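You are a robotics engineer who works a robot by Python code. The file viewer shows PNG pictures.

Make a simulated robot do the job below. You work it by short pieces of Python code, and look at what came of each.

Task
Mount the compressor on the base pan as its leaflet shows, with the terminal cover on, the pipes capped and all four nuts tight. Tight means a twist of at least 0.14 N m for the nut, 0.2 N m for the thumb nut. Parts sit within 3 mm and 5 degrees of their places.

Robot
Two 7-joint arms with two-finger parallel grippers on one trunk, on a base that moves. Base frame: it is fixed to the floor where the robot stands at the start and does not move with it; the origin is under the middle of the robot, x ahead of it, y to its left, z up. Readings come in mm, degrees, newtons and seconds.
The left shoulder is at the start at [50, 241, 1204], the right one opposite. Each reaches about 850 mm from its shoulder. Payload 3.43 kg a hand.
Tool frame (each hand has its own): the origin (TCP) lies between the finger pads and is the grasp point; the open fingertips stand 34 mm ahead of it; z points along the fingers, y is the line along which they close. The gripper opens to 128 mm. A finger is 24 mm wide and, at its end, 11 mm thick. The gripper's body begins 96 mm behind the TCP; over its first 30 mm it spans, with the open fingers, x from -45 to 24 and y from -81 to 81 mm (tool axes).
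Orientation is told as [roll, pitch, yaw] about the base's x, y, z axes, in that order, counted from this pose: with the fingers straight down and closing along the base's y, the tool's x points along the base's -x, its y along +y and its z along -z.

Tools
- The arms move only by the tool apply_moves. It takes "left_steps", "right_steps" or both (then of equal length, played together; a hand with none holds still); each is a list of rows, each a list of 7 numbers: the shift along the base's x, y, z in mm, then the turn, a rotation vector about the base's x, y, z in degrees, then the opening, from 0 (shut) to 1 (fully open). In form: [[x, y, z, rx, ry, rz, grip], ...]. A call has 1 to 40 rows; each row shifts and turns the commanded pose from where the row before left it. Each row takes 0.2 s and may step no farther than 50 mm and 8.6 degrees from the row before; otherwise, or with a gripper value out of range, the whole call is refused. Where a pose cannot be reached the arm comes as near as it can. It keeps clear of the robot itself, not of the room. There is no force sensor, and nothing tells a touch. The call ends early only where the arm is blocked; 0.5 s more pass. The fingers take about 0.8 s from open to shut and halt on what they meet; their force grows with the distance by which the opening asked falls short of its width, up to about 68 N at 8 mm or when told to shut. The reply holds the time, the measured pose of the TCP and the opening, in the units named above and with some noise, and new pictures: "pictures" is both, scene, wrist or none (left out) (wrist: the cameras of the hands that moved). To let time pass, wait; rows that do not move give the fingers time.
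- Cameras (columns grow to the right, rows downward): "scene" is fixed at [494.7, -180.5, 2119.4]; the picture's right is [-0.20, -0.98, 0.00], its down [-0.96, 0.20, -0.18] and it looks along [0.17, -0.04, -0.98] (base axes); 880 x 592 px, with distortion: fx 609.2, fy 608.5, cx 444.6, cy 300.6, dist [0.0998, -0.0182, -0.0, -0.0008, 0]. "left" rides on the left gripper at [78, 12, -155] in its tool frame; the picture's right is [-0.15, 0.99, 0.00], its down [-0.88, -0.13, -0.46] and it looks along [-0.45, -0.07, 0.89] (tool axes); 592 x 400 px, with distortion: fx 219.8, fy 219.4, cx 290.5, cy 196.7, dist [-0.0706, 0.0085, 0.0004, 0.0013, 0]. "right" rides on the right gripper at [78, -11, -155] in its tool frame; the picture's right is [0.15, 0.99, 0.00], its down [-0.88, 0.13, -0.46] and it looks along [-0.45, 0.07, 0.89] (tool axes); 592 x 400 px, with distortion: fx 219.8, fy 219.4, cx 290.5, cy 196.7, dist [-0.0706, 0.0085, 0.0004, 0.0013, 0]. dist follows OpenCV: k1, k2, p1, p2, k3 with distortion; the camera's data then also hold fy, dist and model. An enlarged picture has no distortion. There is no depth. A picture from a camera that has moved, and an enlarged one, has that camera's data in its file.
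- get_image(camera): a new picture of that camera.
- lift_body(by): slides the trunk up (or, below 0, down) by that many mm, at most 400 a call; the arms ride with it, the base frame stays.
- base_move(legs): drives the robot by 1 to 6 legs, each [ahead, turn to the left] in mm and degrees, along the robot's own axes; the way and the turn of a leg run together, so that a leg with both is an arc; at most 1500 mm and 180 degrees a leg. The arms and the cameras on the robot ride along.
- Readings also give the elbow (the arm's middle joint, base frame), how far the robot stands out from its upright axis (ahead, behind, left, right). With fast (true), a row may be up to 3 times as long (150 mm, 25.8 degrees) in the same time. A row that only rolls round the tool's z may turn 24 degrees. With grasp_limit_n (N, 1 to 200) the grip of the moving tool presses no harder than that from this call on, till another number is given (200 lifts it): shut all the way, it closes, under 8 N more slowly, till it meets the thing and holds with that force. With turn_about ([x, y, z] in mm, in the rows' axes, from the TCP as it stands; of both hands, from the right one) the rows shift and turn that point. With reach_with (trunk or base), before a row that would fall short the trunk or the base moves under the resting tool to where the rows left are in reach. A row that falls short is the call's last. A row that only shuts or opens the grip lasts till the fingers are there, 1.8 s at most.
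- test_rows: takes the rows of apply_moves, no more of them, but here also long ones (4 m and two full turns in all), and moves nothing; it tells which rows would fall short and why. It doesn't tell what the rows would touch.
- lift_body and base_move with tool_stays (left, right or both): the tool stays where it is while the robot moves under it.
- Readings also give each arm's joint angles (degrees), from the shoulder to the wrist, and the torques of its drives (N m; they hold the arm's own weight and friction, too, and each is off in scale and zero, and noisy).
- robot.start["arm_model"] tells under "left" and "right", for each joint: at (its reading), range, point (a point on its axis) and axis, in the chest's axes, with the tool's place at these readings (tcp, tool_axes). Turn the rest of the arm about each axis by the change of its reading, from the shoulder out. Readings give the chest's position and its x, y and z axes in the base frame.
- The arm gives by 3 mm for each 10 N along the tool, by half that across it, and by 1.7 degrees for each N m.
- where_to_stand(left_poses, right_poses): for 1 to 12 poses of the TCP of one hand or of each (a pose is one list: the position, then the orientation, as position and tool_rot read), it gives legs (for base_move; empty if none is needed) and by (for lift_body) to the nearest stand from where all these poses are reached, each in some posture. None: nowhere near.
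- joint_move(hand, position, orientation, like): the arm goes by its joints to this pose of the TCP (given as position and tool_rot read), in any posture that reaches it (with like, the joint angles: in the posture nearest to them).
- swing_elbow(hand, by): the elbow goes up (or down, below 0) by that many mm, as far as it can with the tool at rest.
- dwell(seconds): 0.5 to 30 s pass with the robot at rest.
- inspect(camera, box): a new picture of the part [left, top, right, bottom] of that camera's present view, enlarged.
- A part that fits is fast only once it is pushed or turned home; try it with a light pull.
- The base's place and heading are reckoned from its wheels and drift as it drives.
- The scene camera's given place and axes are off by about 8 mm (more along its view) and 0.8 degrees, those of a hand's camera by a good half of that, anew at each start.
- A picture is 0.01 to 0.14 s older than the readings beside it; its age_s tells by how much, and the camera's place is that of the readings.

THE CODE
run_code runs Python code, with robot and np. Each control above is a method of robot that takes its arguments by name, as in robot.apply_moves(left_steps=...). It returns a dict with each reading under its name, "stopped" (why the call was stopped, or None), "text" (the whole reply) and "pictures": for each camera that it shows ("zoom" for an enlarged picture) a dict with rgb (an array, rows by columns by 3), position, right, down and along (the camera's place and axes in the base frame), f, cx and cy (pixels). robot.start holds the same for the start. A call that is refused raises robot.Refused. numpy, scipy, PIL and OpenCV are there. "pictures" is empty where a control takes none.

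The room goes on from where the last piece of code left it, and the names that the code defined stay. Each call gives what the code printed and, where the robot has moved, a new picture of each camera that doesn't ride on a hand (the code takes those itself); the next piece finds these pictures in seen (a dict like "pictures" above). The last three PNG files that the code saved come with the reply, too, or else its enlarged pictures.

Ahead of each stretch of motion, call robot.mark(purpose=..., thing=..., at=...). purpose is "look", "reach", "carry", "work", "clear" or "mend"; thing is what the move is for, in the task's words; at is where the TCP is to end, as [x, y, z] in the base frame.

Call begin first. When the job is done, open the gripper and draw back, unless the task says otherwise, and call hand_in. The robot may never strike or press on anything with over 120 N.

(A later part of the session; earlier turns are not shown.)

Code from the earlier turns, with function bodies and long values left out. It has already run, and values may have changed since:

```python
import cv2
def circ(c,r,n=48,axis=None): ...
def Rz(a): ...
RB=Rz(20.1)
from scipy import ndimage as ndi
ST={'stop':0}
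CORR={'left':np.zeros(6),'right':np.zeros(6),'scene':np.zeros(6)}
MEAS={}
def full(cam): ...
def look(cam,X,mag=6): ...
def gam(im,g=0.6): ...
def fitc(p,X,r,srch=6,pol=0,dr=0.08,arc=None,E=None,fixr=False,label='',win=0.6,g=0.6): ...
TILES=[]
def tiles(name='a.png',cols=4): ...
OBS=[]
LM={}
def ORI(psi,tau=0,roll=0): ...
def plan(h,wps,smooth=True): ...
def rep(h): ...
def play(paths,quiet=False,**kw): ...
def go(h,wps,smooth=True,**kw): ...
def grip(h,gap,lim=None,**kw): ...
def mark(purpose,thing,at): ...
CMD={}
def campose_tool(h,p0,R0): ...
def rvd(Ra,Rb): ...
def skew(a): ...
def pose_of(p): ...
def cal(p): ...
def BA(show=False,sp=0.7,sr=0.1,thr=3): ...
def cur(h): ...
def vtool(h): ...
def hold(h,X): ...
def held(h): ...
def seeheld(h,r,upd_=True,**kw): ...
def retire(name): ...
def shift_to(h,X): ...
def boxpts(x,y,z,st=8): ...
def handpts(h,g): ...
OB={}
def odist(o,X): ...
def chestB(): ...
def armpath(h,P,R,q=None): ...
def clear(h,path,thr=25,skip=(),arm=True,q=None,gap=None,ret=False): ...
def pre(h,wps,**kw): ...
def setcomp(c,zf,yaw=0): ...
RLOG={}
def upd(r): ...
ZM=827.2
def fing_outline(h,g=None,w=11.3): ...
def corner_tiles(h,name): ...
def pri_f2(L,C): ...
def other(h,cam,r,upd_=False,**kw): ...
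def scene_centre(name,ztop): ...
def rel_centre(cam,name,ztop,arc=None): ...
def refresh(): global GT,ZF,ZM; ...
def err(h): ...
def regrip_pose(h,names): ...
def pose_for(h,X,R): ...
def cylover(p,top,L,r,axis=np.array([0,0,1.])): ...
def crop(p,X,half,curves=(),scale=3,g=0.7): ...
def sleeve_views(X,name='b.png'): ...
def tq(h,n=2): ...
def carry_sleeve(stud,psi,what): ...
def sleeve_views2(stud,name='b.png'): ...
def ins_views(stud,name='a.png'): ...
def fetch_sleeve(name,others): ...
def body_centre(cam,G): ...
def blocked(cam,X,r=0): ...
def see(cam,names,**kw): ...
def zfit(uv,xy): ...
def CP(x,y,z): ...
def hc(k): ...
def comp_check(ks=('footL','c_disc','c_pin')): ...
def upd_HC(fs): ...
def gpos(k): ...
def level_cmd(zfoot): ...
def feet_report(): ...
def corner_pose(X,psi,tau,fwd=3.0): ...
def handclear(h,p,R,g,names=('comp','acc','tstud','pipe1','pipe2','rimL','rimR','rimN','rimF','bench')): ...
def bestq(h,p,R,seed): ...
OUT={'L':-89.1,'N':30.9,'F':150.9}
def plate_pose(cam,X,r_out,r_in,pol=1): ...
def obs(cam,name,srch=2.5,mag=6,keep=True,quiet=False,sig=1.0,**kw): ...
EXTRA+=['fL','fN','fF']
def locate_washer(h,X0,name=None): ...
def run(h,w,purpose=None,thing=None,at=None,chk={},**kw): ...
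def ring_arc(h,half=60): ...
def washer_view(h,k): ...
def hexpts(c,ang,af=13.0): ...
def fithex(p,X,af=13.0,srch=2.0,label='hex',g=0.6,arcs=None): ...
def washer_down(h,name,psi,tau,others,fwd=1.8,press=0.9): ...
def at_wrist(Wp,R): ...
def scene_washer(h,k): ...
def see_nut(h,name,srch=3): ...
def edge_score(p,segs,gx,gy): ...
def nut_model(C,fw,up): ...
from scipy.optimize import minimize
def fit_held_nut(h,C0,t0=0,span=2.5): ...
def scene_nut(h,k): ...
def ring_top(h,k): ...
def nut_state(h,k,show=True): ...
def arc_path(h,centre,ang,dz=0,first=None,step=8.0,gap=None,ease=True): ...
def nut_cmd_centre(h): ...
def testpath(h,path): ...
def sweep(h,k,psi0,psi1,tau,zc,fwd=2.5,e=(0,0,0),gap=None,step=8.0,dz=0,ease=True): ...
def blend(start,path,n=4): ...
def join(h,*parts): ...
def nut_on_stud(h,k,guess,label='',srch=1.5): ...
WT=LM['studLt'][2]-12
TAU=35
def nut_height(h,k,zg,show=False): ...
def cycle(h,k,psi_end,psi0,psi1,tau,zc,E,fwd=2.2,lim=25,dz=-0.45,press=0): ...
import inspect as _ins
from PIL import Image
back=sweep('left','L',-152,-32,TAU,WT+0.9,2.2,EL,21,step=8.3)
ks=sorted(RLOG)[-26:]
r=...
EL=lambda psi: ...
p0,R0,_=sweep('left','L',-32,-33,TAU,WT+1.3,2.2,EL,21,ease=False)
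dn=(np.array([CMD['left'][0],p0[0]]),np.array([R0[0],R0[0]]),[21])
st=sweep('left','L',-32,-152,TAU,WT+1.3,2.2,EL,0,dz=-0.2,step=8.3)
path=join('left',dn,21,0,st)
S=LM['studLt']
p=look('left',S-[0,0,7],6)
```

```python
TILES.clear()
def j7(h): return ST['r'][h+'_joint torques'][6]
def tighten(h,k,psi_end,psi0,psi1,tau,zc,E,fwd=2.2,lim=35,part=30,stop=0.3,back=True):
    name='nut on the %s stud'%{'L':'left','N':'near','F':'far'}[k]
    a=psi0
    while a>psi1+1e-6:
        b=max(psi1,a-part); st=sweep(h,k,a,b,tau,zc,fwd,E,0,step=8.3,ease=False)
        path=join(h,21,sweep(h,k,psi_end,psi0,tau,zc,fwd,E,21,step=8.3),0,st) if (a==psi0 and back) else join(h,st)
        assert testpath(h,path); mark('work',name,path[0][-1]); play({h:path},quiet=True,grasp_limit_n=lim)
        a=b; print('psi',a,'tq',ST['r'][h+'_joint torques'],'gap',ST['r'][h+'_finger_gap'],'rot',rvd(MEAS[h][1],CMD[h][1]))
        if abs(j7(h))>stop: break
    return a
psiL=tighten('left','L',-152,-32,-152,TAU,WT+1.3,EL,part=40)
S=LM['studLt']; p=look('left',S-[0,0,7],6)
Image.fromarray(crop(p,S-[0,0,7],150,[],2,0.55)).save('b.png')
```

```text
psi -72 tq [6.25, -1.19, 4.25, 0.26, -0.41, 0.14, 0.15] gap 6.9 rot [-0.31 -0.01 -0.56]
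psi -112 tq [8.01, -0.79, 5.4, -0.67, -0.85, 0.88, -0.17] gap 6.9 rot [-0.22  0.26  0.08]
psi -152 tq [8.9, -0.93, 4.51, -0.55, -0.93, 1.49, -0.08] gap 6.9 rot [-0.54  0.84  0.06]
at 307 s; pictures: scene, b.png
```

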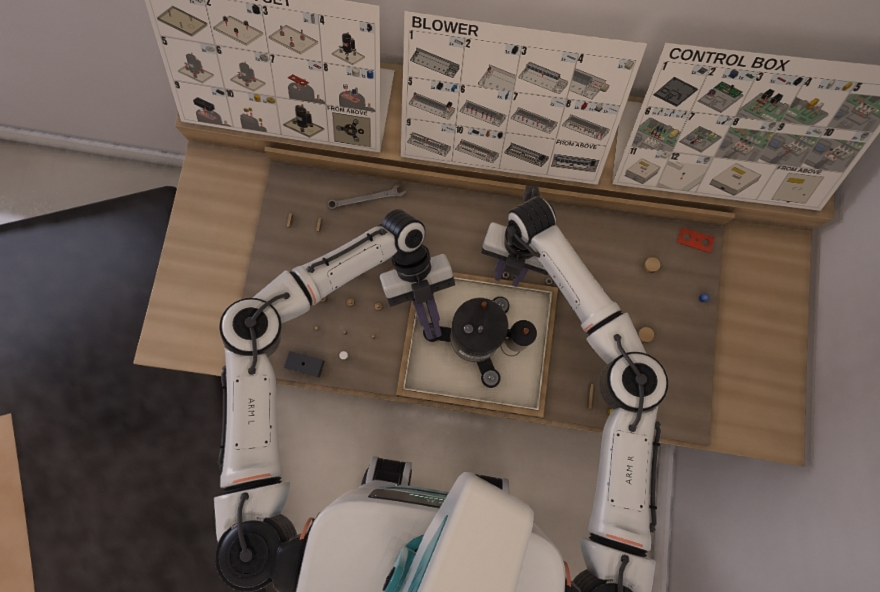

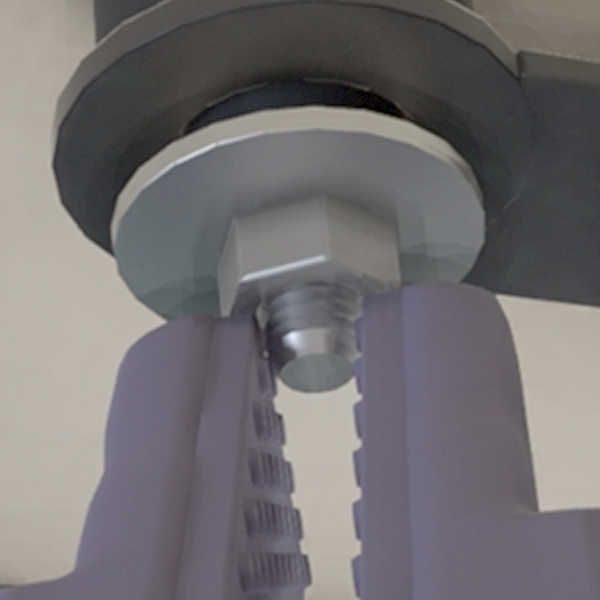

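```python
def nut_fit(h,k,zg,a0=0,arange=30,zr=1.0,quiet=False):
    nm='stud%st'%k; p=look(h,LM[nm]-[0,0,2],6); f=fitc(p,LM[nm],2.95,srch=2.5,dr=0.03,flat=1.5,win=0.22,g=1.0,label='tip'); TILES.pop(); S=f['C']
    tp,tR=vtool(h); sd=tR[:,1].copy(); sd[2]=0; sd/=np.linalg.norm(sd); up=np.array([0,0,1.]); fw0=np.cross(sd,up)
    im=ndi.gaussian_filter(gam(p['rgb'],0.6).astype(np.float32),(1.0,1.0,0)); gy,gx=np.gradient(im,axis=(0,1))
    def mdl(x): return nut_model(S+[0,0,x[0]]+x[2]*sd,Rz(x[1])@fw0,up)
    cand=sorted(((edge_score(p,mdl([z,a,0]),gx,gy),z,a,0) for z in np.arange(zg-zr,zg+zr+.1,0.2) for a in np.arange(a0-arange,a0+arange+1,3)),reverse=True)
    x=np.array(cand[0][1:],float)
    s=minimize(lambda x:-edge_score(p,mdl(x),gx,gy)+1.0*x[2]**2,x,method='Nelder-Mead',options=dict(initial_simplex=[x,x+[.2,0,0],x+[0,3,0],x+[0,0,.2]],xatol=0.01,fatol=1e-4)); x=s.x
    corner=(tp+tR@[11.5,0,34]-S); corner=np.array([corner@fw0,corner@sd,corner[2]])
    t=cv2.resize(crop(p,S-[0,0,6],90,[list(sg) for sg in mdl(x)[:7]]+[circ(S,2.95)],4,0.6),(290,290),interpolation=cv2.INTER_AREA); cv2.putText(t,'%.2f %.0f'%(x[0],x[1]),(3,14),0,0.5,(255,255,0),1); TILES.append(t)
    psi=np.degrees(np.arctan2(fw0[1],fw0[0]))
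    r=ST['r']; print('%s nut top %.2f slip %.1f (flats at psi %.1f) | off %s | corner %s gap %.1f | tq %s'%(k,x[0],x[1],psi+x[1],(S-LM[nm])[:2],corner,MEAS[h][2],r[h+'_joint torques']))
    return x[0],x[1],psi+x[1]
TILES.clear(); nut_fit('left','L',-5.6,-15,15); tiles('a.png',3); print(err('left'))
```

```text
L nut top -5.80 slip 3.2 (flats at psi -148.5) | off [ 0.39 -0.72] | corner [-0.98  0.73 -5.97] gap 6.9 | tq [8.9, -0.93, 4.51, -0.55, -0.93, 1.49, -0.08]
[ 0.11 -1.92  7.83]
at 307 s; pictures: a.png
```

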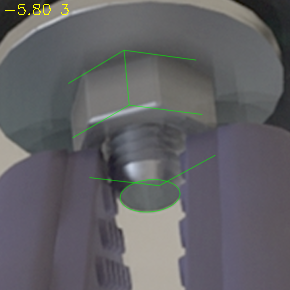

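```python
TILES.clear()
back=sweep('left','L',-152,-108.5,TAU,WT+0.8,2.6,EL,21,step=8.3); path=join('left',21,back); assert testpath('left',path)
mark('work','nut on the left stud',path[0][-1]); play({'left':path},quiet=True,grasp_limit_n=200)
nut_fit('left','L',-5.7,0,6,0.4); print('   err',err('left'))
tiles('a.png',3)
S=LM['studLt']; p=look('left',S-[0,0,7],6)
Image.fromarray(crop(p,S-[0,0,7],150,[],2,0.55)).save('b.png')
```

```text
L nut top -5.74 slip 0.9 (flats at psi -107.6) | off [ 1.17 -0.76] | corner [ -3.15   1.48 -11.1 ] gap 20.8 | tq [9.63, 0.63, 8.84, 0.54, 0.64, 0.07, -0.02]
   err [ 2.84 -1.07  3.54]
at 310 s; pictures: scene, a.png, b.png
```

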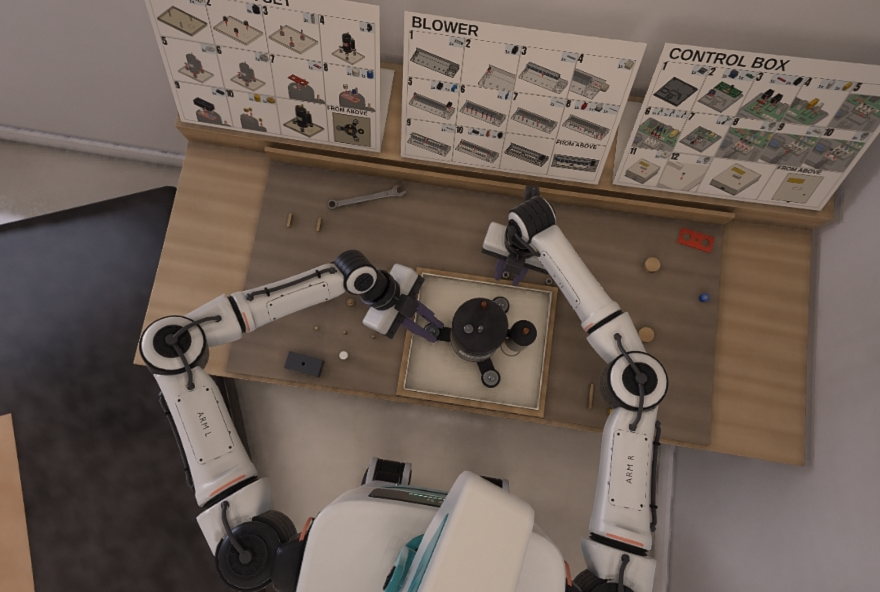

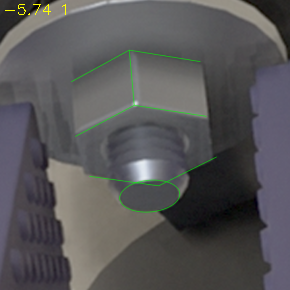

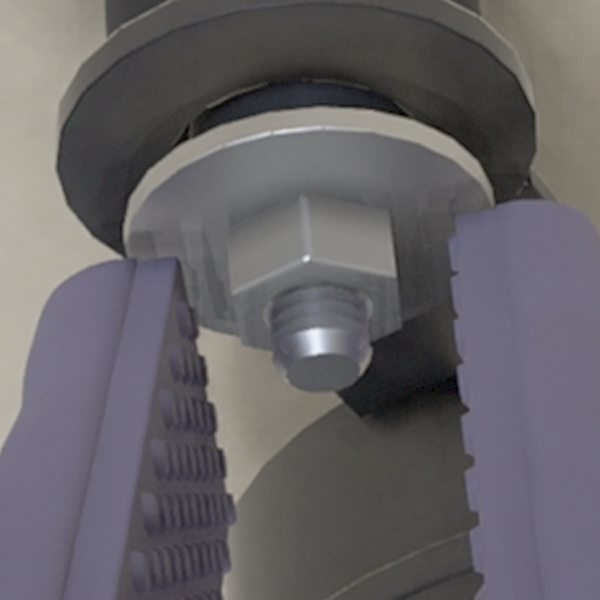

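```python
TILES.clear(); h='left'; S=LM['studLt']
mark('work','nut on the left stud',CMD[h][0])
play({h:join(h,0)},quiet=True,grasp_limit_n=55)
nut_fit(h,'L',-5.7,0,6,0.4)
for i in range(2):
    path=arc_path(h,S,-7,dz=-0.3,ease=False); play({h:path},quiet=True)
    z,sl,a=nut_fit(h,'L',-5.7,3,9,0.4); print(err(h),rvd(MEAS[h][1],CMD[h][1]))
    if abs(j7(h))>0.35: break
tiles('a.png',3)
p=look('left',S-[0,0,7],6)
Image.fromarray(crop(p,S-[0,0,7],150,[],2,0.55)).save('b.png')
```

```text
L nut top -5.93 slip 0.9 (flats at psi -107.9) | off [-0.49 -3.26] | corner [ -4.14   0.8  -10.46] gap 12.3 | tq [9.46, -0.15, 8.93, 0.02, 0.51, 0.27, 0.22]
L nut top -5.82 slip 1.8 (flats at psi -113.2) | off [-1.07 -0.71] | corner [ -4.12   0.79 -10.51] gap 12.2 | tq [9.28, -0.45, 8.68, -0.8, -0.15, 0.62, -0.47]
[ 0.5  -0.04  4.4 ] [0.32 0.21 0.27]
at 312 s; pictures: scene, a.png, b.png
```

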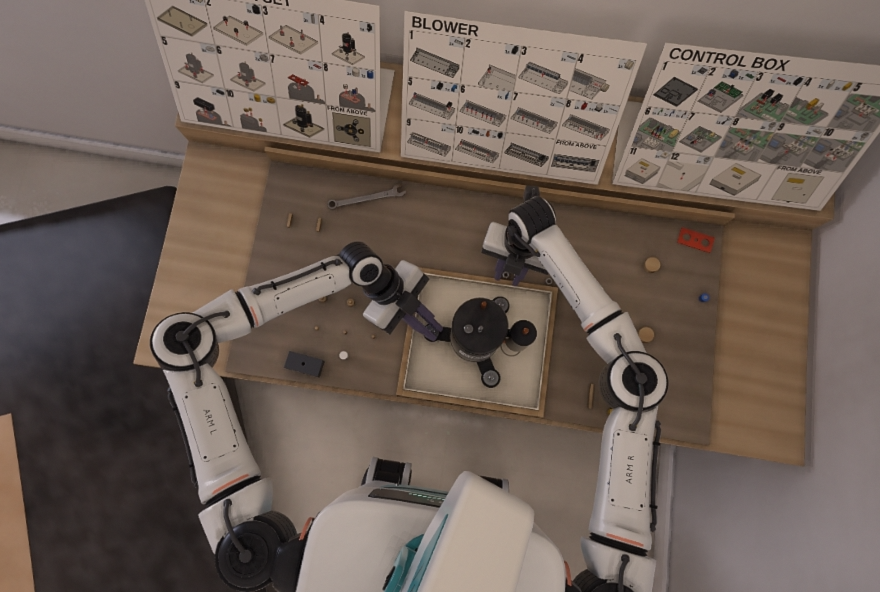

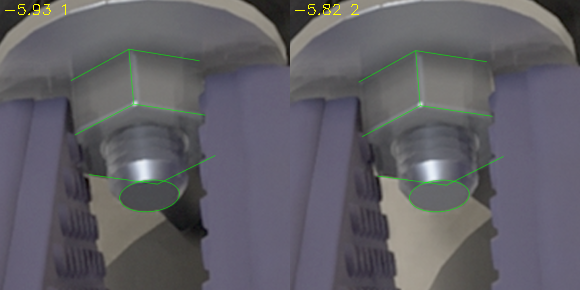

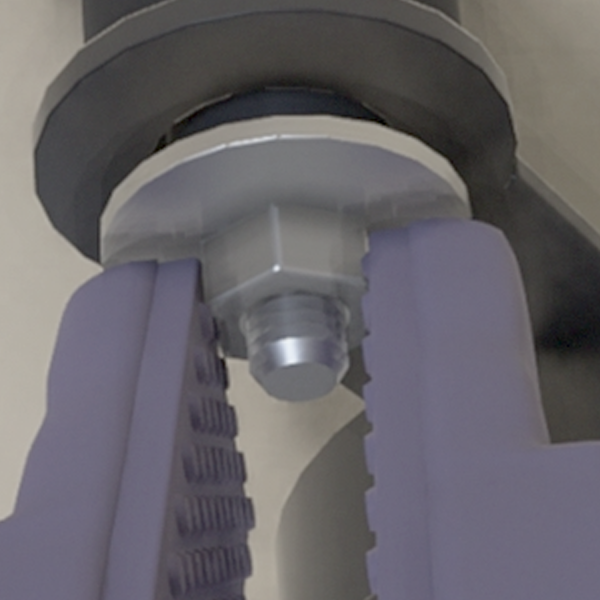

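```python
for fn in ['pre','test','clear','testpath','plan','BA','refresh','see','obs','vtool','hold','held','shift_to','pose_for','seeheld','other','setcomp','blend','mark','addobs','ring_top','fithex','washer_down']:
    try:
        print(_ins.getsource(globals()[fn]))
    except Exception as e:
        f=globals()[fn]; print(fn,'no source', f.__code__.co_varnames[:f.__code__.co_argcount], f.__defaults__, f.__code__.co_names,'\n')
print(OB); print(ST['r']['stands out'],ST['r']['robot x, y, heading'],ST['r']['trunk travel left (down, up)'],ST['r']['right_joint angles'])
for hh in ('left','right'): print([ (j['range']) for j in robot.start['arm_model'][hh]['joints']] if 'joints' in robot.start['arm_model'][hh] else robot.start['arm_model'][hh])
tiles('a.png')
```

```text
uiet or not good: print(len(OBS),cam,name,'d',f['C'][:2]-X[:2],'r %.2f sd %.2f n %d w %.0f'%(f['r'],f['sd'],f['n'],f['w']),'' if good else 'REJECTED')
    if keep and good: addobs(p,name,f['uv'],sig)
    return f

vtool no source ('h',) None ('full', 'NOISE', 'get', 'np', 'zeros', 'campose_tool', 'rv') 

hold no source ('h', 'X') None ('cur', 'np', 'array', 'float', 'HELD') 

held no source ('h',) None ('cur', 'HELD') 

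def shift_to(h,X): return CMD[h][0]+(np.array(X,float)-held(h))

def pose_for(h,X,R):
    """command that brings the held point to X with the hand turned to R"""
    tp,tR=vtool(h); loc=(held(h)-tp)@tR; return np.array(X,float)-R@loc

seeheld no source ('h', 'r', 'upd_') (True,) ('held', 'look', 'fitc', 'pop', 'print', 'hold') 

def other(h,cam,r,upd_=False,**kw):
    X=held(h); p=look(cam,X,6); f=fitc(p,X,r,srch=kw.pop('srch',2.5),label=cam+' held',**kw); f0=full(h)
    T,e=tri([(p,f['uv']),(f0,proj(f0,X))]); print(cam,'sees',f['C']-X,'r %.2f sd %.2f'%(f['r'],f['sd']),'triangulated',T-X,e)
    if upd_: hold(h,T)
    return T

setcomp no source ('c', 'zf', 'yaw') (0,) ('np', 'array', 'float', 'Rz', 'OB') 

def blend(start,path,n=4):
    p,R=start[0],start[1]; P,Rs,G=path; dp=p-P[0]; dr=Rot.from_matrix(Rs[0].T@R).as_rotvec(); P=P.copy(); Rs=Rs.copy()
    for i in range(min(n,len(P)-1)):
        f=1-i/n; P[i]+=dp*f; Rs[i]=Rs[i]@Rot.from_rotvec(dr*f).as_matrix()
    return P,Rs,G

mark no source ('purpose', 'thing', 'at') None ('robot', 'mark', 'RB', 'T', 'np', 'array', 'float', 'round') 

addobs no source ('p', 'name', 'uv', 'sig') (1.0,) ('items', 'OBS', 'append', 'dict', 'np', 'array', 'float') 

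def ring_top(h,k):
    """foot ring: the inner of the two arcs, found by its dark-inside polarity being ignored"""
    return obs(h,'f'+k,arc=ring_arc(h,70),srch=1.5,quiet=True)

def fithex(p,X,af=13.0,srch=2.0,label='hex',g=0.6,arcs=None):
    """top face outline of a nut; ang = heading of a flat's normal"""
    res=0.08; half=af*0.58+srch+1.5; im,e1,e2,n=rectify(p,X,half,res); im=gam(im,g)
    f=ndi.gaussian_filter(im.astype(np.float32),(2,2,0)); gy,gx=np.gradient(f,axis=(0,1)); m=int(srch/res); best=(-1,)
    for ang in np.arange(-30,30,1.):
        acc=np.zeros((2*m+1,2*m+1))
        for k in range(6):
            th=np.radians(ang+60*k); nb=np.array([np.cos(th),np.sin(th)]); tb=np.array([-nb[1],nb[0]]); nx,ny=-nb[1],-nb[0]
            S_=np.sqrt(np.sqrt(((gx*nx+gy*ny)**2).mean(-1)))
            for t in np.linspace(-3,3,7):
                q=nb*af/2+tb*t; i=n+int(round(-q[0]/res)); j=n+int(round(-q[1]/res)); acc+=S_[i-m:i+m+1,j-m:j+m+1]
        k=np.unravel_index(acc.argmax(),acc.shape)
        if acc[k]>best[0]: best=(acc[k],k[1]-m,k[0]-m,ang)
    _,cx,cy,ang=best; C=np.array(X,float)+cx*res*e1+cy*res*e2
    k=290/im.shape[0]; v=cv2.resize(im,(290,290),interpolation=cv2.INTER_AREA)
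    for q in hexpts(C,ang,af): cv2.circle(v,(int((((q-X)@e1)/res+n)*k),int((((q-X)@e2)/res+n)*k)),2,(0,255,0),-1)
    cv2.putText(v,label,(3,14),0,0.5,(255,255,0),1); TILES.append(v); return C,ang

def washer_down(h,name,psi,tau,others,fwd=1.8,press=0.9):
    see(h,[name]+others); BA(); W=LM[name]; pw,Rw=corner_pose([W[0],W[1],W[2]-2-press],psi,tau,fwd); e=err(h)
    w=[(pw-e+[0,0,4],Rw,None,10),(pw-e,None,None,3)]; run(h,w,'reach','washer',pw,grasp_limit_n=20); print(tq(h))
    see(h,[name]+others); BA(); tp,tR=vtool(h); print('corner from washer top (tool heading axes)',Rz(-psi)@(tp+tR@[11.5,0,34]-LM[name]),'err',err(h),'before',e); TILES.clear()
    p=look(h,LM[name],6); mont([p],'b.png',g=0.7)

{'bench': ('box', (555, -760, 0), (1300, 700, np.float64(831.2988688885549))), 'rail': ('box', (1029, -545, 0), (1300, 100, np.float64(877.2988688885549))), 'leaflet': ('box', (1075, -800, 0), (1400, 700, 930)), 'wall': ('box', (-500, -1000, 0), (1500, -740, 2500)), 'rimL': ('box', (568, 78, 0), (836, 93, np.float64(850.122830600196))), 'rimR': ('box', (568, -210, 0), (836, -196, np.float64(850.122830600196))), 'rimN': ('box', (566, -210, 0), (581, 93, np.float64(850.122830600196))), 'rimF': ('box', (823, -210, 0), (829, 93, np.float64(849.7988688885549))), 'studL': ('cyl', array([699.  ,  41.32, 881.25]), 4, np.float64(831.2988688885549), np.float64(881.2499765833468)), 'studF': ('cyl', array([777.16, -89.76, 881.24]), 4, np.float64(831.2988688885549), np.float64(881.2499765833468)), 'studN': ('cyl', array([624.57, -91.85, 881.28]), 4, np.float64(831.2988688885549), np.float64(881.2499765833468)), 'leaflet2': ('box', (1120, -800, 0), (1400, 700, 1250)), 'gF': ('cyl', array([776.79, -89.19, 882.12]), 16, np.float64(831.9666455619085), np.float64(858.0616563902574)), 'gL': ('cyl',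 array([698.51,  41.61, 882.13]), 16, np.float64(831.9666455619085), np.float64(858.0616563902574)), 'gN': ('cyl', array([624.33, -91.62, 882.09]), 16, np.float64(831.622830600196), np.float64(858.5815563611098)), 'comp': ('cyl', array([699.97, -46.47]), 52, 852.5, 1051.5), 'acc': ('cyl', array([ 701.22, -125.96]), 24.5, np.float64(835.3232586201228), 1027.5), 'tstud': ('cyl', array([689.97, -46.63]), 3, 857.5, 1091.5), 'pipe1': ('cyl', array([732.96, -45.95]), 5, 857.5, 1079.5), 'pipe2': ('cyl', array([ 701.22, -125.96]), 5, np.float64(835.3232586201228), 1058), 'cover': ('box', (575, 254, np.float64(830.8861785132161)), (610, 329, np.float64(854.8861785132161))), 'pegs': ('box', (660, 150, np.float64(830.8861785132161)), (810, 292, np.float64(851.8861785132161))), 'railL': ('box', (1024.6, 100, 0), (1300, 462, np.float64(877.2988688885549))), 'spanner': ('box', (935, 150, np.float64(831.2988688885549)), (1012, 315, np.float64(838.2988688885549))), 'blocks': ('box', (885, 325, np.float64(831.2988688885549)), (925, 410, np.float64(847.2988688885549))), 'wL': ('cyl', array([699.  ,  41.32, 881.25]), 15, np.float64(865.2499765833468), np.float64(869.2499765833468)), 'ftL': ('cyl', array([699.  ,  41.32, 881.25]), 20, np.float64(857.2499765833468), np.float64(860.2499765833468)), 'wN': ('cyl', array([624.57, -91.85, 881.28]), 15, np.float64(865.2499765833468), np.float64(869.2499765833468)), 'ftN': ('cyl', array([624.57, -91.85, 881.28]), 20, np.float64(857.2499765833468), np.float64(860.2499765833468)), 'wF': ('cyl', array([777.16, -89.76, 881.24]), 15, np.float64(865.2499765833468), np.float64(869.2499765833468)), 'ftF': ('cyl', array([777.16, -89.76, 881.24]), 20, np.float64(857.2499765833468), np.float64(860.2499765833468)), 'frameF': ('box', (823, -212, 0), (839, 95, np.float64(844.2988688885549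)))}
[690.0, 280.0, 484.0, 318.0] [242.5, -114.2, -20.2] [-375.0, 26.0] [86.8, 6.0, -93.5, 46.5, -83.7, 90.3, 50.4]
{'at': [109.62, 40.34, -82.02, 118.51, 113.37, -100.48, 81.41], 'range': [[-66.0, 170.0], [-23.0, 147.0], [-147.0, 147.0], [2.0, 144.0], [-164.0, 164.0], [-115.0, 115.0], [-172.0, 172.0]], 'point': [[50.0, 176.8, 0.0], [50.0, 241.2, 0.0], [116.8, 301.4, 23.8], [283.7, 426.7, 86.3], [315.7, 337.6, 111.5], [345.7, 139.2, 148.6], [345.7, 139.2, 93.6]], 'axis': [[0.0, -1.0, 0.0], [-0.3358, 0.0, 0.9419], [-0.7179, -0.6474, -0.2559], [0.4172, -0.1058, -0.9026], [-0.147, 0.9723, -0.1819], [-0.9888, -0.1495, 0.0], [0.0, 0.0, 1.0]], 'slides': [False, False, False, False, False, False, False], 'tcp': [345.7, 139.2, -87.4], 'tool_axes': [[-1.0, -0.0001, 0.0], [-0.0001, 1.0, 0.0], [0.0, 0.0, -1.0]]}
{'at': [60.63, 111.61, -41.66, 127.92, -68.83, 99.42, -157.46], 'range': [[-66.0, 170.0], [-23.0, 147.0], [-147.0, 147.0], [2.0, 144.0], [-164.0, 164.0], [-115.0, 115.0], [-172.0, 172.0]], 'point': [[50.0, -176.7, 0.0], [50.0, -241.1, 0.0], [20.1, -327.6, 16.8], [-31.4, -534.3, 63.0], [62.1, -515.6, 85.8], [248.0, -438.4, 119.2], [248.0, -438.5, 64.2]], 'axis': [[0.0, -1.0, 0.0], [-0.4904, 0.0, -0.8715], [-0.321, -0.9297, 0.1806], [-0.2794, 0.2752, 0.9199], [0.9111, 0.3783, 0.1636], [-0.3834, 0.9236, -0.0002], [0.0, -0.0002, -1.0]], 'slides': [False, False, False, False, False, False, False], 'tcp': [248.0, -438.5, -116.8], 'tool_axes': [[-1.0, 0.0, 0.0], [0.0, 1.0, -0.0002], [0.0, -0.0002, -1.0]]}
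at 312 s; pictures: none, as the robot has not moved
```

```python
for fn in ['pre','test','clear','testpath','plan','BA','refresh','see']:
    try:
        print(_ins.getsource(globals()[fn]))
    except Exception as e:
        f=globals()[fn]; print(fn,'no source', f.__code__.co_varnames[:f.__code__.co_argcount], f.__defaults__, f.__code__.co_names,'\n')
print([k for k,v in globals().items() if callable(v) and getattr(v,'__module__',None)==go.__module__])
tiles('a.png')
```

```text
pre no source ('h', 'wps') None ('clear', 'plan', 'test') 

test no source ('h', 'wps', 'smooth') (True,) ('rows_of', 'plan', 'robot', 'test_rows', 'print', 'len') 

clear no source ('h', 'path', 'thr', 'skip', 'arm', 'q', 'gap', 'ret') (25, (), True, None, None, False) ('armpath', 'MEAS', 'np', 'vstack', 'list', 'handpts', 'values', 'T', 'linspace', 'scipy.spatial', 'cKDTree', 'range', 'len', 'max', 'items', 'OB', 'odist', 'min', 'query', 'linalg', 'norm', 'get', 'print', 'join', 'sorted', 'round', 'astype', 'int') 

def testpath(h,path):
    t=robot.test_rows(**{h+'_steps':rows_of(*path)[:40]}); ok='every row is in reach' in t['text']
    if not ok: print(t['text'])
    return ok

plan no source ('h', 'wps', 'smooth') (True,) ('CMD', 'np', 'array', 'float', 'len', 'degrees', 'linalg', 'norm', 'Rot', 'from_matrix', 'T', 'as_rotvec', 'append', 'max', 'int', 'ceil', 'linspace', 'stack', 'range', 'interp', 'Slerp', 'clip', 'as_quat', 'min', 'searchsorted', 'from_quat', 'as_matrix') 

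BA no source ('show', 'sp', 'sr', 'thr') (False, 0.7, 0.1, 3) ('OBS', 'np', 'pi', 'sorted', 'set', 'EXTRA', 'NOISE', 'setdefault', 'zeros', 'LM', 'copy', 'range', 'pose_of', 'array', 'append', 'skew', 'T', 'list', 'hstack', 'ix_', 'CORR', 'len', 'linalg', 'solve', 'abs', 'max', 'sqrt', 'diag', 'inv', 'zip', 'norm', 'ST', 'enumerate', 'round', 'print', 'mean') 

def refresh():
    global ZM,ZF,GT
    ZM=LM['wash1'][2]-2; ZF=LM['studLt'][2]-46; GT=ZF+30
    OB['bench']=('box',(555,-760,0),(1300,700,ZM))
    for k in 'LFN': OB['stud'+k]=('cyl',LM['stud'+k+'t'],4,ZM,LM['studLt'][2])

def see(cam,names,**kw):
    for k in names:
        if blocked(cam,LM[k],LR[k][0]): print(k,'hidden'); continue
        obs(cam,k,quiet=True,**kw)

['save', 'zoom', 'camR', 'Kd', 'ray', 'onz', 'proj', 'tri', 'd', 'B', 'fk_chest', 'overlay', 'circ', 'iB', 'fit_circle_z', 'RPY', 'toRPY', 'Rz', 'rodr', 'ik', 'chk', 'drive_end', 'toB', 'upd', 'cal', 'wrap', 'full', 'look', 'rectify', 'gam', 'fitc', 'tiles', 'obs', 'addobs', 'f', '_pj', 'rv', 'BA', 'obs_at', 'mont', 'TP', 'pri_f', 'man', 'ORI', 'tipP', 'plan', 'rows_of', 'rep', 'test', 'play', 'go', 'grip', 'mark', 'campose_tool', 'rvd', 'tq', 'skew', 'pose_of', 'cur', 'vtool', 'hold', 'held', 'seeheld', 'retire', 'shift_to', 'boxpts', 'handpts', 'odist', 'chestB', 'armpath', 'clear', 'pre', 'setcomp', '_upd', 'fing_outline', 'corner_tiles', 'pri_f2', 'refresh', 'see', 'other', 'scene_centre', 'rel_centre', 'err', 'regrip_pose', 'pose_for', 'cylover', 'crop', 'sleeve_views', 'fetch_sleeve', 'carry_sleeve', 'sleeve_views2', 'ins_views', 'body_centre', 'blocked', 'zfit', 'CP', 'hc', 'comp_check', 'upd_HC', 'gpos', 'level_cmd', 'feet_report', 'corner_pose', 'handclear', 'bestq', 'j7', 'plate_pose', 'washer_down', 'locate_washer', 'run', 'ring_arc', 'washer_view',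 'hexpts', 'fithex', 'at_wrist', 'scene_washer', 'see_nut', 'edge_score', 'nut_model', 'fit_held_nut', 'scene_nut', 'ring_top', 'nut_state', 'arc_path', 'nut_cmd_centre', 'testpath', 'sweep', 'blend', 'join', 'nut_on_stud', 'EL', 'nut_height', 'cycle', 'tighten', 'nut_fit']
at 312 s; pictures: none, as the robot has not moved
```

```python
import dis
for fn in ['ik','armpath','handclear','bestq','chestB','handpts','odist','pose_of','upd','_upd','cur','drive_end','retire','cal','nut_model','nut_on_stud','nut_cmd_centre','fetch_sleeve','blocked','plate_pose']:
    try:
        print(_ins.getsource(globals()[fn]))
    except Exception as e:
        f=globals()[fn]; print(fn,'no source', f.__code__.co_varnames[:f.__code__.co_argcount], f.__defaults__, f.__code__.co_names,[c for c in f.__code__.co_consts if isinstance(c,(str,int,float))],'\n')
print('EXTRA',EXTRA); print('CORR',CORR); print(ST.keys()); print({k:v for k,v in ST.items() if k not in('r','pics')}.keys()); print(len(OBS),OBS[-1].keys())
tiles('a.png')
```

```text
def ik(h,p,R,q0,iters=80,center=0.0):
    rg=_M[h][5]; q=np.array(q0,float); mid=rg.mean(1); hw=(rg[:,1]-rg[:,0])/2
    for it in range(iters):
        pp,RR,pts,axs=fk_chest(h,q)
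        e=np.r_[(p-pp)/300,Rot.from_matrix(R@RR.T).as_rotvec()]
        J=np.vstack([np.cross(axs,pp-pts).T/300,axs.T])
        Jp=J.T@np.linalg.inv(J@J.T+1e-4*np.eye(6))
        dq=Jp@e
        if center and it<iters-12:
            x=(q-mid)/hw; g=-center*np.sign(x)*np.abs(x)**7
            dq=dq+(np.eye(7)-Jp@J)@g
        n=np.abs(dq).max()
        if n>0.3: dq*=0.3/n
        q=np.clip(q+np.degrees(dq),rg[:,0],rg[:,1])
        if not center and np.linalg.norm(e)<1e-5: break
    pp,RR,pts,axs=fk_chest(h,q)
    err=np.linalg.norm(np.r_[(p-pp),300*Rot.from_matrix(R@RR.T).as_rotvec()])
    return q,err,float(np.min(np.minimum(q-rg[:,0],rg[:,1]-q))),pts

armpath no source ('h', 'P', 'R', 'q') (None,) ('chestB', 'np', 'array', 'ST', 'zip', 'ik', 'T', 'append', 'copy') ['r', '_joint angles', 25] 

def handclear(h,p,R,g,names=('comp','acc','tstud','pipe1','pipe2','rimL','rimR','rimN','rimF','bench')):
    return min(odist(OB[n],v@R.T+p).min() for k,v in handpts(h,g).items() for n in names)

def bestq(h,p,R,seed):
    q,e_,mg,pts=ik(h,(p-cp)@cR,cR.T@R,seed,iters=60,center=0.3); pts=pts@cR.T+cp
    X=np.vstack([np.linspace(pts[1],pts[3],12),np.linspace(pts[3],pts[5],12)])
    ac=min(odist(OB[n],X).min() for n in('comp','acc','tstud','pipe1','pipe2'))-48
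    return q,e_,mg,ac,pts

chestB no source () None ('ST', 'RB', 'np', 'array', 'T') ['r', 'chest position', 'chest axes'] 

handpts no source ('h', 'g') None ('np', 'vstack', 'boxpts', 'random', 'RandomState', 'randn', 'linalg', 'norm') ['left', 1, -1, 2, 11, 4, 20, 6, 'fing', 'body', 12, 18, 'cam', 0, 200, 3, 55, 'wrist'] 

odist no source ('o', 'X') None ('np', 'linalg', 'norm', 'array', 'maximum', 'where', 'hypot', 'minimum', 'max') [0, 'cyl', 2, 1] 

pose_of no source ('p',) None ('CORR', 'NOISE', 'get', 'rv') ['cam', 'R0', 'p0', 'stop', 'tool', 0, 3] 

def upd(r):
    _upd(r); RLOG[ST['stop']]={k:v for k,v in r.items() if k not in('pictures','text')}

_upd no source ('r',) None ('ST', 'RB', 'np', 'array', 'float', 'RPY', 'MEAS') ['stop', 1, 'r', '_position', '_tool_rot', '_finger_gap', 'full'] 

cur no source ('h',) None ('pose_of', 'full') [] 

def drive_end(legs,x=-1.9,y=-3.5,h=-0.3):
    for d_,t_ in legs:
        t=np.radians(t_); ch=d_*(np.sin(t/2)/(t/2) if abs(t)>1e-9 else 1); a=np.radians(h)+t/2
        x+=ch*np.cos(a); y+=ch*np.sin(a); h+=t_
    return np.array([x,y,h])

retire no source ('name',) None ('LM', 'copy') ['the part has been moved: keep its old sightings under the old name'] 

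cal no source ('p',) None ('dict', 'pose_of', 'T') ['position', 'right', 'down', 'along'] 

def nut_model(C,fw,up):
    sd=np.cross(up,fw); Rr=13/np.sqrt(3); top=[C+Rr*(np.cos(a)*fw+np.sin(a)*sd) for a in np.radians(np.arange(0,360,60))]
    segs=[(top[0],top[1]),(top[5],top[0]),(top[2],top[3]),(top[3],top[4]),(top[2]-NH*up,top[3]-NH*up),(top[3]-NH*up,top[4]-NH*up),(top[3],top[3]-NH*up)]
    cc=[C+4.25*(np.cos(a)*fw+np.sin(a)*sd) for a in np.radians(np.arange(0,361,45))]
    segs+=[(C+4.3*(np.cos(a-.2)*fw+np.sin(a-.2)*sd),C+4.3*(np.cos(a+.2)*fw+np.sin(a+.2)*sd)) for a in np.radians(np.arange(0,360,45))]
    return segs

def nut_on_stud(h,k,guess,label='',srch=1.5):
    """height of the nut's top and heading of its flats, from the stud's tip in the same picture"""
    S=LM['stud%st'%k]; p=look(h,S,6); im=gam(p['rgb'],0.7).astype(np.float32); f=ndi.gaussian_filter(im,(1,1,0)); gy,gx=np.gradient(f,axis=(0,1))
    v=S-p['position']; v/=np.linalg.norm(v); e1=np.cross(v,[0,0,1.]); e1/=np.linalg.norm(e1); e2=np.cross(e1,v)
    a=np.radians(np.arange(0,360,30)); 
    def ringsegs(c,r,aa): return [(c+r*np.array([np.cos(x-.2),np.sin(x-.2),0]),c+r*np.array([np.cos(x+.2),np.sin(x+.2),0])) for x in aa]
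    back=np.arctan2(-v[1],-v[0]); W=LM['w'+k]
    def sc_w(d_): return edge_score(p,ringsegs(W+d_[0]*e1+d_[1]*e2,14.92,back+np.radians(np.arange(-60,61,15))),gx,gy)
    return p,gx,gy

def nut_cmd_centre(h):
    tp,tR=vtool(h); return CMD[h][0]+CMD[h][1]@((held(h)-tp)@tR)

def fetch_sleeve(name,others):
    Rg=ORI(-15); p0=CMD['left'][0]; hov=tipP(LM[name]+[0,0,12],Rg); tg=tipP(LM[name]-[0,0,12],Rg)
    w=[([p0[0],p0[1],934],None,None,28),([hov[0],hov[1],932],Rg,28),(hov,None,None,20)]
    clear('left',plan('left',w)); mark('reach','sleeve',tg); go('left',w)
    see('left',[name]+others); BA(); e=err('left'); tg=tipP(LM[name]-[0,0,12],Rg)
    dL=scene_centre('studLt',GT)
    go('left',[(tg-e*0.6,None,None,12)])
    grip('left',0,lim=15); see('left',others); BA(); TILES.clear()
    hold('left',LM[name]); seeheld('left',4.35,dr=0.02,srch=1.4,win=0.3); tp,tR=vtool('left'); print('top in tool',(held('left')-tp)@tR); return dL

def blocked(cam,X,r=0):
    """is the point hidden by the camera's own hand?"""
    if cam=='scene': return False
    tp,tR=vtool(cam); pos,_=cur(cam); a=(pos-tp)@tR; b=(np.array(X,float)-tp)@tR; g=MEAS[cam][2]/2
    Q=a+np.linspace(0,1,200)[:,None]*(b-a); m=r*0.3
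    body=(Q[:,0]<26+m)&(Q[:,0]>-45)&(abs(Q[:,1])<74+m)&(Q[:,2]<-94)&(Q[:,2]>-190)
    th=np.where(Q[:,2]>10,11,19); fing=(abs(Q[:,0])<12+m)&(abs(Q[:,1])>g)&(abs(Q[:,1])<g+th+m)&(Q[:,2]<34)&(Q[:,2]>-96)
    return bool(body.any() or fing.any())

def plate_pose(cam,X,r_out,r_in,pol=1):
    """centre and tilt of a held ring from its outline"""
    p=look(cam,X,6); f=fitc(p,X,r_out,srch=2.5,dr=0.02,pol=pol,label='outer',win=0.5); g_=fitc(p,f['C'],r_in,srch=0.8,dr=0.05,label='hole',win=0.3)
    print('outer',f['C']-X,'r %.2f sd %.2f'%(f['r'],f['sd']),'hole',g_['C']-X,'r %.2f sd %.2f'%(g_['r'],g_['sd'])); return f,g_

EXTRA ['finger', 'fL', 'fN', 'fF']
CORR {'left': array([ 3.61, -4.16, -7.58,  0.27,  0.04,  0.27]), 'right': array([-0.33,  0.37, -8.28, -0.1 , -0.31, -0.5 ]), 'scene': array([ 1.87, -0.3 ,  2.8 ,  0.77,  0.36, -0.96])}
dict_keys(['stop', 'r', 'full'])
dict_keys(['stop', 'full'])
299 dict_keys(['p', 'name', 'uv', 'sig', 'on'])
at 312 s; pictures: none, as the robot has not moved
```

```python
cp0,cR=chestB(); cp=cp0.copy(); print(cp0)
def scan(h,k,tau,du=0,seed=None,phis=range(-80,91,10),dz=0,dv=0):
    global cp
    cp=cp0+[du,dv,dz]; S=LM['stud%st'%k]; out=[]
    for phi in phis:
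        psi=OUT[k]+phi; p,R=corner_pose([S[0],S[1],WT+1],psi,tau,2.2)
        hc_=handclear(h,p,R,21,names=('comp','acc','tstud','pipe1','pipe2','rimL','rimR','rimN','rimF','bench','rail','leaflet'))
        best=None
        for sd in seed:
            q,e_,mg,ac,pts=bestq(h,p,R,sd)
            if best is None or (e_<1,mg)>(best[1]<1,best[2]): best=(q,e_,mg,ac)
        q,e_,mg,ac=best
        out.append('%d:%d%s'%(phi,hc_,'' if (e_<1 and mg>3 and ac>5) else ('R' if e_>=1 else ('J' if mg<=3 else 'A'))))
    cp=cp0.copy(); print(h,k,'tau',tau,'du',du,' '.join(out))
qr=ST['r']['right_joint angles']; ql=ST['r']['left_joint angles']
sr=[qr,[86.8,30,-93.5,100,-83.7,90.3,-100]]
for tau in (20,25,30,35,40,45): scan('right','N',tau,0,sr)
for tau in (25,30,35,40): scan('left','N',tau,0,[ql,[80,40,-100,120,120,-90,60]])
for du in (50,80):
    for tau in (25,30,35,40): scan('right','F',tau,du,sr)
tiles('a.png')
```

```text
[ 266.71  -24.64 1205.6 ]
right N tau 20 du 0 -80:-39 -70:-28 -60:-14 -50:-1 -40:7 -30:9 -20:11 -10:15 0:17 10:4 20:-8 30:-15 40:-21 50:-23 60:-21 70:-27 80:-39 90:-42
right N tau 25 du 0 -80:-30 -70:-16 -60:-2 -50:6 -40:8 -30:9 -20:12 -10:16 0:18 10:16 20:3 30:-10 40:-18 50:-22 60:-21 70:-21 80:-29 90:-39
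right N tau 30 du 0 -80:-18 -70:-3 -60:6 -50:8 -40:8 -30:10 -20:13 -10:17 0:19 10:17 20:13 30:1 40:-12 50:-20 60:-20 70:-19 80:-22 90:-32
right N tau 35 du 0 -80:-6 -70:5 -60:7 -50:8 -40:9 -30:11 -20:14 -10:18J 0:20J 10:18J 20:14 30:11 40:0 50:-15 60:-21 70:-20 80:-21 90:-22
right N tau 40 du 0 -80:5 -70:7 -60:9 -50:9 -40:10 -30:12 -20:15J -10:19R 0:21R 10:19J 20:16J 30:12 40:10 50:-3 60:-16 70:-21 80:-22 90:-21
right N tau 45 du 0 -80:6 -70:8 -60:10 -50:10 -40:11 -30:14 -20:17J -10:20R 0:22R 10:20R 20:17J 30:14 40:11 50:8 60:-5 70:-17 80:-22 90:-21
left N tau 25 du 0 -80:-30 -70:-16 -60:-2 -50:6 -40:8 -30:9 -20:12 -10:16 0:18 10:16 20:3 30:-10 40:-18 50:-22R 60:-21R 70:-21R 80:-29 90:-39
left N tau 30 du 0 -80:-18 -70:-3 -60:6 -50:8 -40:8 -30:10 -20:13 -10:17 0:19 10:17 20:13 30:1J 40:-12R 50:-20R 60:-20R 70:-19R 80:-22R 90:-32R
left N tau 35 du 0 -80:-6 -70:5 -60:7 -50:8 -40:9 -30:11 -20:14 -10:18 0:20 10:18J 20:14R 30:11R 40:0R 50:-15R 60:-21R 70:-20R 80:-21R 90:-22R
left N tau 40 du 0 -80:5 -70:7 -60:9 -50:9 -40:10 -30:12 -20:15 -10:19 0:21J 10:19R 20:16R 30:12R 40:10R 50:-3R 60:-16R 70:-21R 80:-22R 90:-21R
right F tau 25 du 50 -80:-29 -70:-20 -60:-21 -50:-22 -40:-17 -30:-10 -20:3 -10:16 0:18 10:16 20:13 30:10 40:8 50:7 60:-2 70:-16 80:-30 90:-39
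right F tau 30 du 50 -80:-22 -70:-19 -60:-19 -50:-20 -40:-12 -30:1 -20:14 -10:17 0:19 10:17 20:13 30:11 40:9 50:8 60:6 70:-3 80:-18 90:-32
right F tau 35 du 50 -80:-20 -70:-20 -60:-20 -50:-15 -40:0 -30:12 -20:15 -10:18 0:20 10:18 20:15 30:12 40:10 50:9 60:8 70:6 80:-6 90:-21
right F tau 40 du 50 -80:-22 -70:-20 -60:-16 -50:-3 -40:11 -30:13 -20:16 -10:19 0:21 10:19 20:16 30:13R 40:11R 50:10R 60:10R 70:7R 80:5R 90:-9J
right F tau 25 du 80 -80:-29 -70:-20 -60:-21 -50:-22 -40:-17 -30:-10 -20:3 -10:16 0:18 10:16 20:13 30:10 40:8 50:7 60:-2 70:-16 80:-30 90:-39
right F tau 30 du 80 -80:-22 -70:-19 -60:-19 -50:-20 -40:-12 -30:1 -20:14 -10:17 0:19 10:17 20:13 30:11 40:9 50:8 60:6 70:-3 80:-18 90:-32
right F tau 35 du 80 -80:-20 -70:-20 -60:-20 -50:-15 -40:0 -30:12 -20:15 -10:18 0:20 10:18 20:15 30:12 40:10 50:9 60:8 70:6 80:-6 90:-21
right F tau 40 du 80 -80:-22 -70:-20 -60:-16 -50:-3 -40:11 -30:13 -20:16 -10:19 0:21 10:19 20:16 30:13 40:11 50:10 60:10 70:7 80:5 90:-9
at 312 s; pictures: none, as the robot has not moved
```

```python
print(LM['nut3'],LM['nut2'],ZM)
N3=LM['nut3']
for tau in (22,25,28,30,33):
    o=[]
    for psi in (-7,0,8,15,23):
        p,R=corner_pose([N3[0],N3[1],ZM+0.5],psi,tau,2.2)
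        a=handclear('right',p,R,24,names=('comp','acc','tstud','pipe1','pipe2','wF','ftF','studF')); b=handclear('right',p,R,24,names=('rimF','frameF','rimR'))
        q,e_,mg,ac,pts=bestq('right',p,R,[86.8,20,-93.5,90,-83.7,90.3,-130])
        o.append('%d: %.0f/%.1f m%.0f a%.0f'%(psi,a,b,mg,ac))
    print(tau,' | '.join(o))
TILES.clear(); C,ang=see_nut('right','nut3'); print(C-N3,ang); 
ps=look('scene',N3,8); Cs,an=fithex(ps,N3,srch=2.5,label='scene'); print(Cs-N3,an)
tiles('a.png')
Image.fromarray(full('right')['rgb']).save('b.png')
```

```text
[ 851.64 -187.36  837.76] [850.76 -93.92 837.67] 831.2988688885549
22 -7: 12/1.9 m46 a29 | 0: 23/4.1 m46 a36 | 8: 13/2.1 m46 a44 | 15: 9/0.6 m38 a52 | 23: 14/-2.2 m27 a62
25 -7: 12/1.0 m42 a18 | 0: 13/3.0 m43 a26 | 8: 3/1.4 m45 a36 | 15: 1/0.1 m41 a46 | 23: 13/-2.5 m30 a58
28 -7: 3/0.4 m37 a7 | 0: 3/1.8 m38 a18 | 8: -7/0.6 m40 a29 | 15: -3/-0.4 m43 a40 | 23: 13/-2.8 m34 a55
30 -7: -2/-0.0 m34 a1 | 0: -4/1.1 m34 a12 | 8: -13/0.2 m36 a25 | 15: -4/-0.7 m39 a38 | 23: 13/-3.0 m36 a53
33 -7: -7/-0.7 m30 a-7 | 0: -13/0.2 m29 a5 | 8: -20/-0.2 m31 a20 | 15: -4/-1.2 m34 a35 | 23: 13/-3.3 m39 a53
[-0.56 -2.88  0.  ] 23.0
[ 0.08 -0.16  0.  ] 23.0
at 312 s; pictures: a.png, b.png
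```

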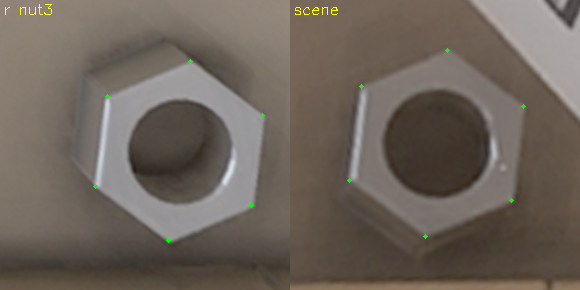

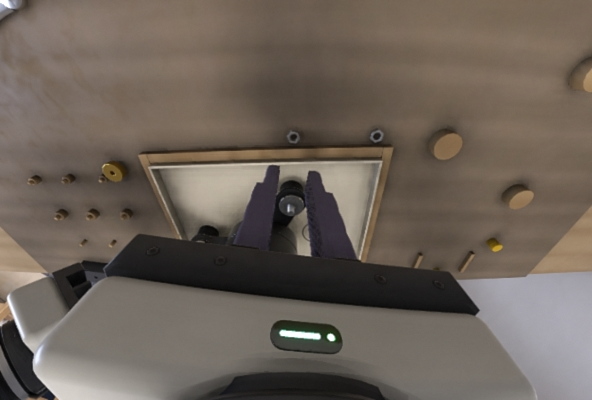

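```python
def padp(path,n):
    P,Rs,G=path; k=n-len(G)
    return (np.vstack([P]+[P[-1:]]*k),np.concatenate([Rs]+[Rs[-1:]]*k),list(G)+[G[-1]]*k) if k>0 else path
def both(pl,pr,**kw):
    n=max(len(pl[2]),len(pr[2])); return play({'left':padp(pl,n),'right':padp(pr,n)},**kw)
pL,RL,_=CMD['left']; W=LM['white']
pk,Rk=corner_pose([W[0],W[1]+10,985],-90,25,0)
wl=[(pL,RL,22,5),(pL-RL[:,2]*12+[0,0,22],RL,22,20),(pk,Rk,30)]
TN=22
ph,Rh=corner_pose([N3[0],N3[1],ZM+24],-7,TN,1.0)
wr=[([848,-130,935],ORI(-130,4),26),([856,-170,925],ORI(-65,5),26),(ph,Rh,24)]
pre('left',wl); pre('right',wr)
PL=plan('left',wl); PR=plan('right',wr); print(len(PL[2]),len(PR[2])); print(np.round(PL[0][:6],1),PL[2][:6]); tiles('a.png')
```

```text
near: fing-wL -1.1@0, fing-ftL 6.1@0, fing-studL 6.7@0, fing-gL 8.3@0, fing-comp 12.9@0 of 9
  ik err 0.0 margin 21 end q [ 112   79 -108  123  114  -74  -50]
9 rows: every row is in reach
near: cam-acc -9.6@23, cam-pipe2 -1.3@23, cam-comp 9.8@21, fing-rimR 12.6@24, fing-frameF 14.1@26, fing-rimF 18.3@24, body-comp 23.6@7, fing-bench 24.0@26 of 26
  ik err 0.0 margin 24 end q [  89   31 -106   89 -113   66 -107]
26 rows: every row is in reach
9 26
[[704.2  53.  900.8]
 [704.7  53.9 905.4]
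 [704.7  58.6 919.2]
 [699.6  73.4 937. ]
 [686.8 100.5 954. ]
 [670.9 132.9 970.6]] [22, 22, 30, 30, 30, 30]
at 312 s; pictures: scene
```

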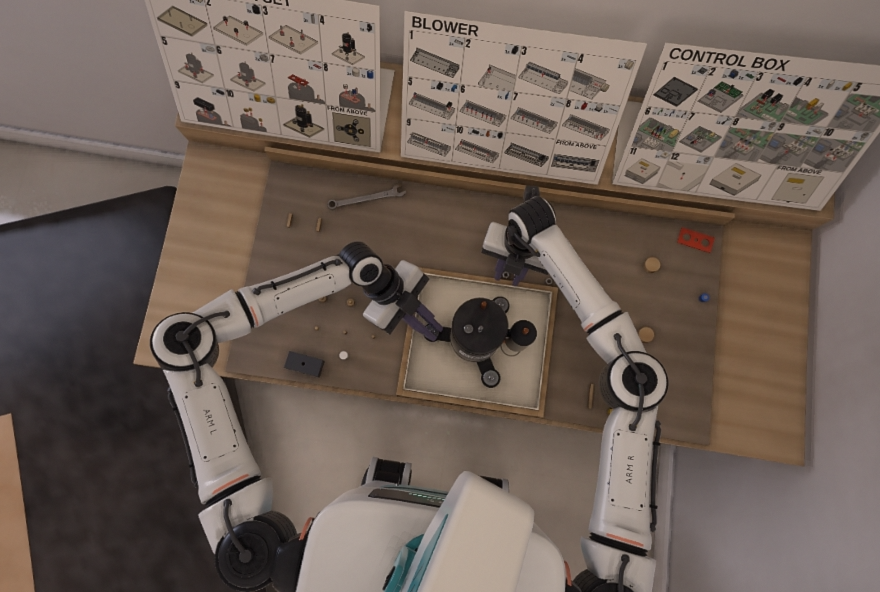

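```python
wr=[([850,-135,935],ORI(-130,3),26),([872,-192,925],ORI(-60,3),26),([862,-196,905],ORI(-15,9),24),(ph,Rh,24)]
t=pre('right',wr); PR=plan('right',wr)
mark('clear','nut on the left stud',pk)
play({'left':join('left',22)},quiet=True,grasp_limit_n=200)
wl=[(pL-RL[:,2]*12+[0,0,22],RL,22,20),(pk,Rk,30,35)]
pre('left',wl); go('left',wl)
TILES.clear(); p=look('left',LM['studLt']-[0,0,7],6); Image.fromarray(crop(p,LM['studLt']-[0,0,7],100,[],3,0.55)).save('b.png'); Image.fromarray(full('left')['rgb']).save('a.png')
```

```text
near: cam-acc 10.5@25, fing-rimR 12.9@26, fing-frameF 14.1@26, fing-rimF 19.6@26, fing-bench 24.0@26 of 26
  ik err 0.0 margin 24 end q [  87   32 -103   89 -114   67 -108]
26 rows: every row is in reach
near: fing-wL -1.1@0, fing-ftL 6.1@0, fing-studL 6.7@0, fing-gL 8.3@0, fing-comp 12.9@0 of 10
  ik err 0.0 margin 21 end q [ 112   80 -108  123  114  -74  -50]
10 rows: every row is in reach
left tcp [ 624.33  231.03 1025.2 ] tip [624.33 216.77 994.34] rpy [  0.  -24.8 -90. ] gap 29.9 | meas-cmd [1.24 1.06 4.53] [ 0.2 -0.  -0. ] q [ 112   80 -107  122  114  -75  -50] chest z 1203.5
at 317 s; pictures: scene, b.png, a.png
```

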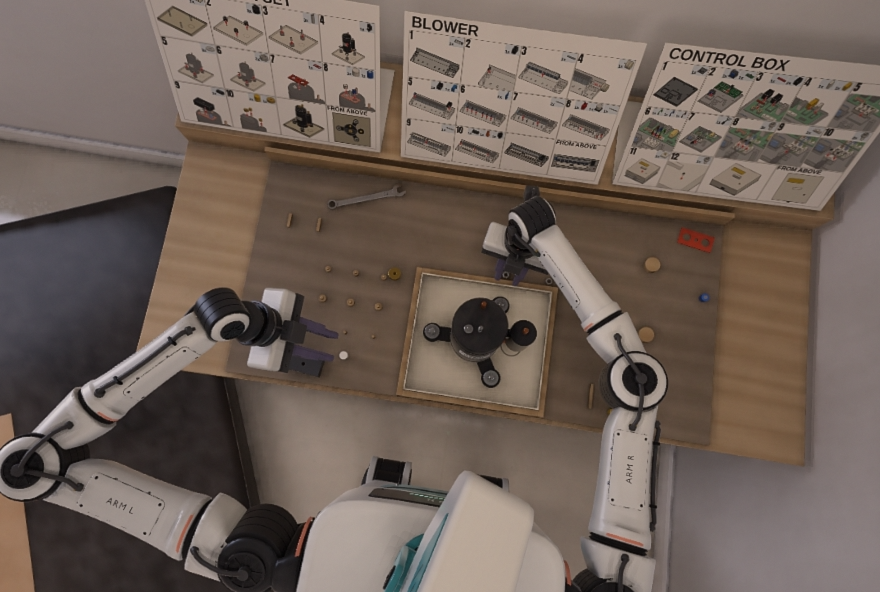

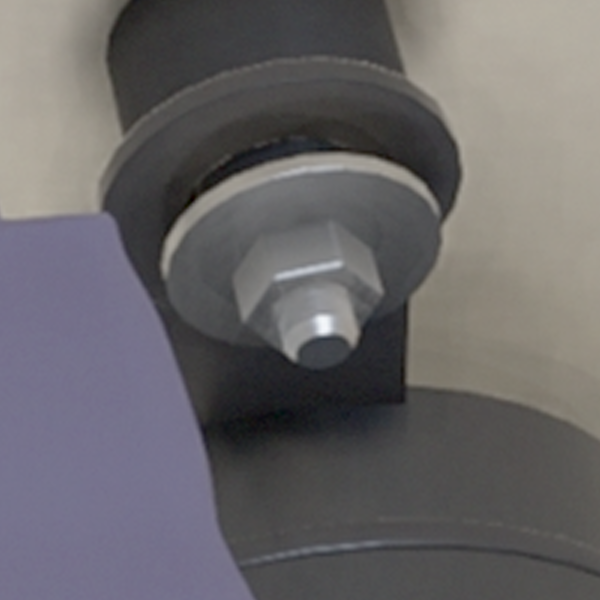

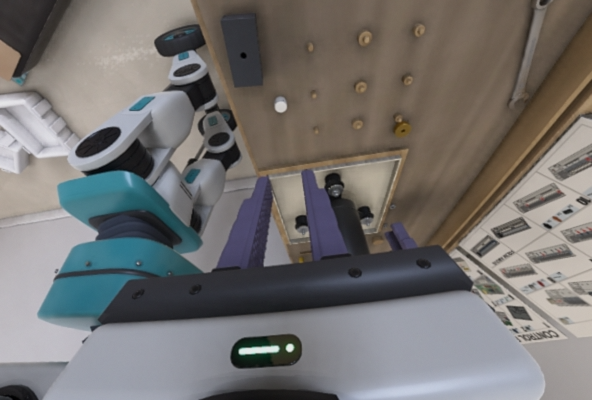

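```python
run('right',wr,'reach','nut',corner_pose([N3[0],N3[1],ZM],-7,TN,1.0)[0],grasp_limit_n=200)
TILES.clear(); h='right'
C,ang=see_nut(h,'nut3'); print(C-N3,ang)
try:
    see_nut(h,'nut2')
except Exception as e: print(e)
BA(); print(LM['nut3'],err(h)); tp,tR=vtool(h); print('corner',Rz(7)@(tp+tR@[11.5,0,34]-LM['nut3']))
tiles('a.png'); Image.fromarray(full(h)['rgb']).save('b.png')
```

```text
near: cam-acc 10.5@25, fing-rimR 12.9@26, fing-frameF 14.1@26, fing-rimF 19.6@26, fing-bench 24.0@26 of 26
  ik err 0.0 margin 24 end q [  87   32 -103   89 -114   67 -108]
26 rows: every row is in reach
right tcp [ 846.34 -186.51  889.4 ] tip [ 858.91 -188.17  857.85] rpy [ -0.2 -21.9  -7. ] gap 24.3 | meas-cmd [-2.25  0.48 -1.73] [-0.17  0.12 -0.07] q [  86   32 -102   90 -115   68 -108] chest z 1203.5
[ 0.72 -0.48  0.  ] 23.0
BA rms 0.24 n 288 
[ 851.61 -187.63  837.75] [-2.08  0.2  -1.85]
corner [-3.02  0.14 15.7 ]
at 322 s; pictures: scene, a.png, b.png
```

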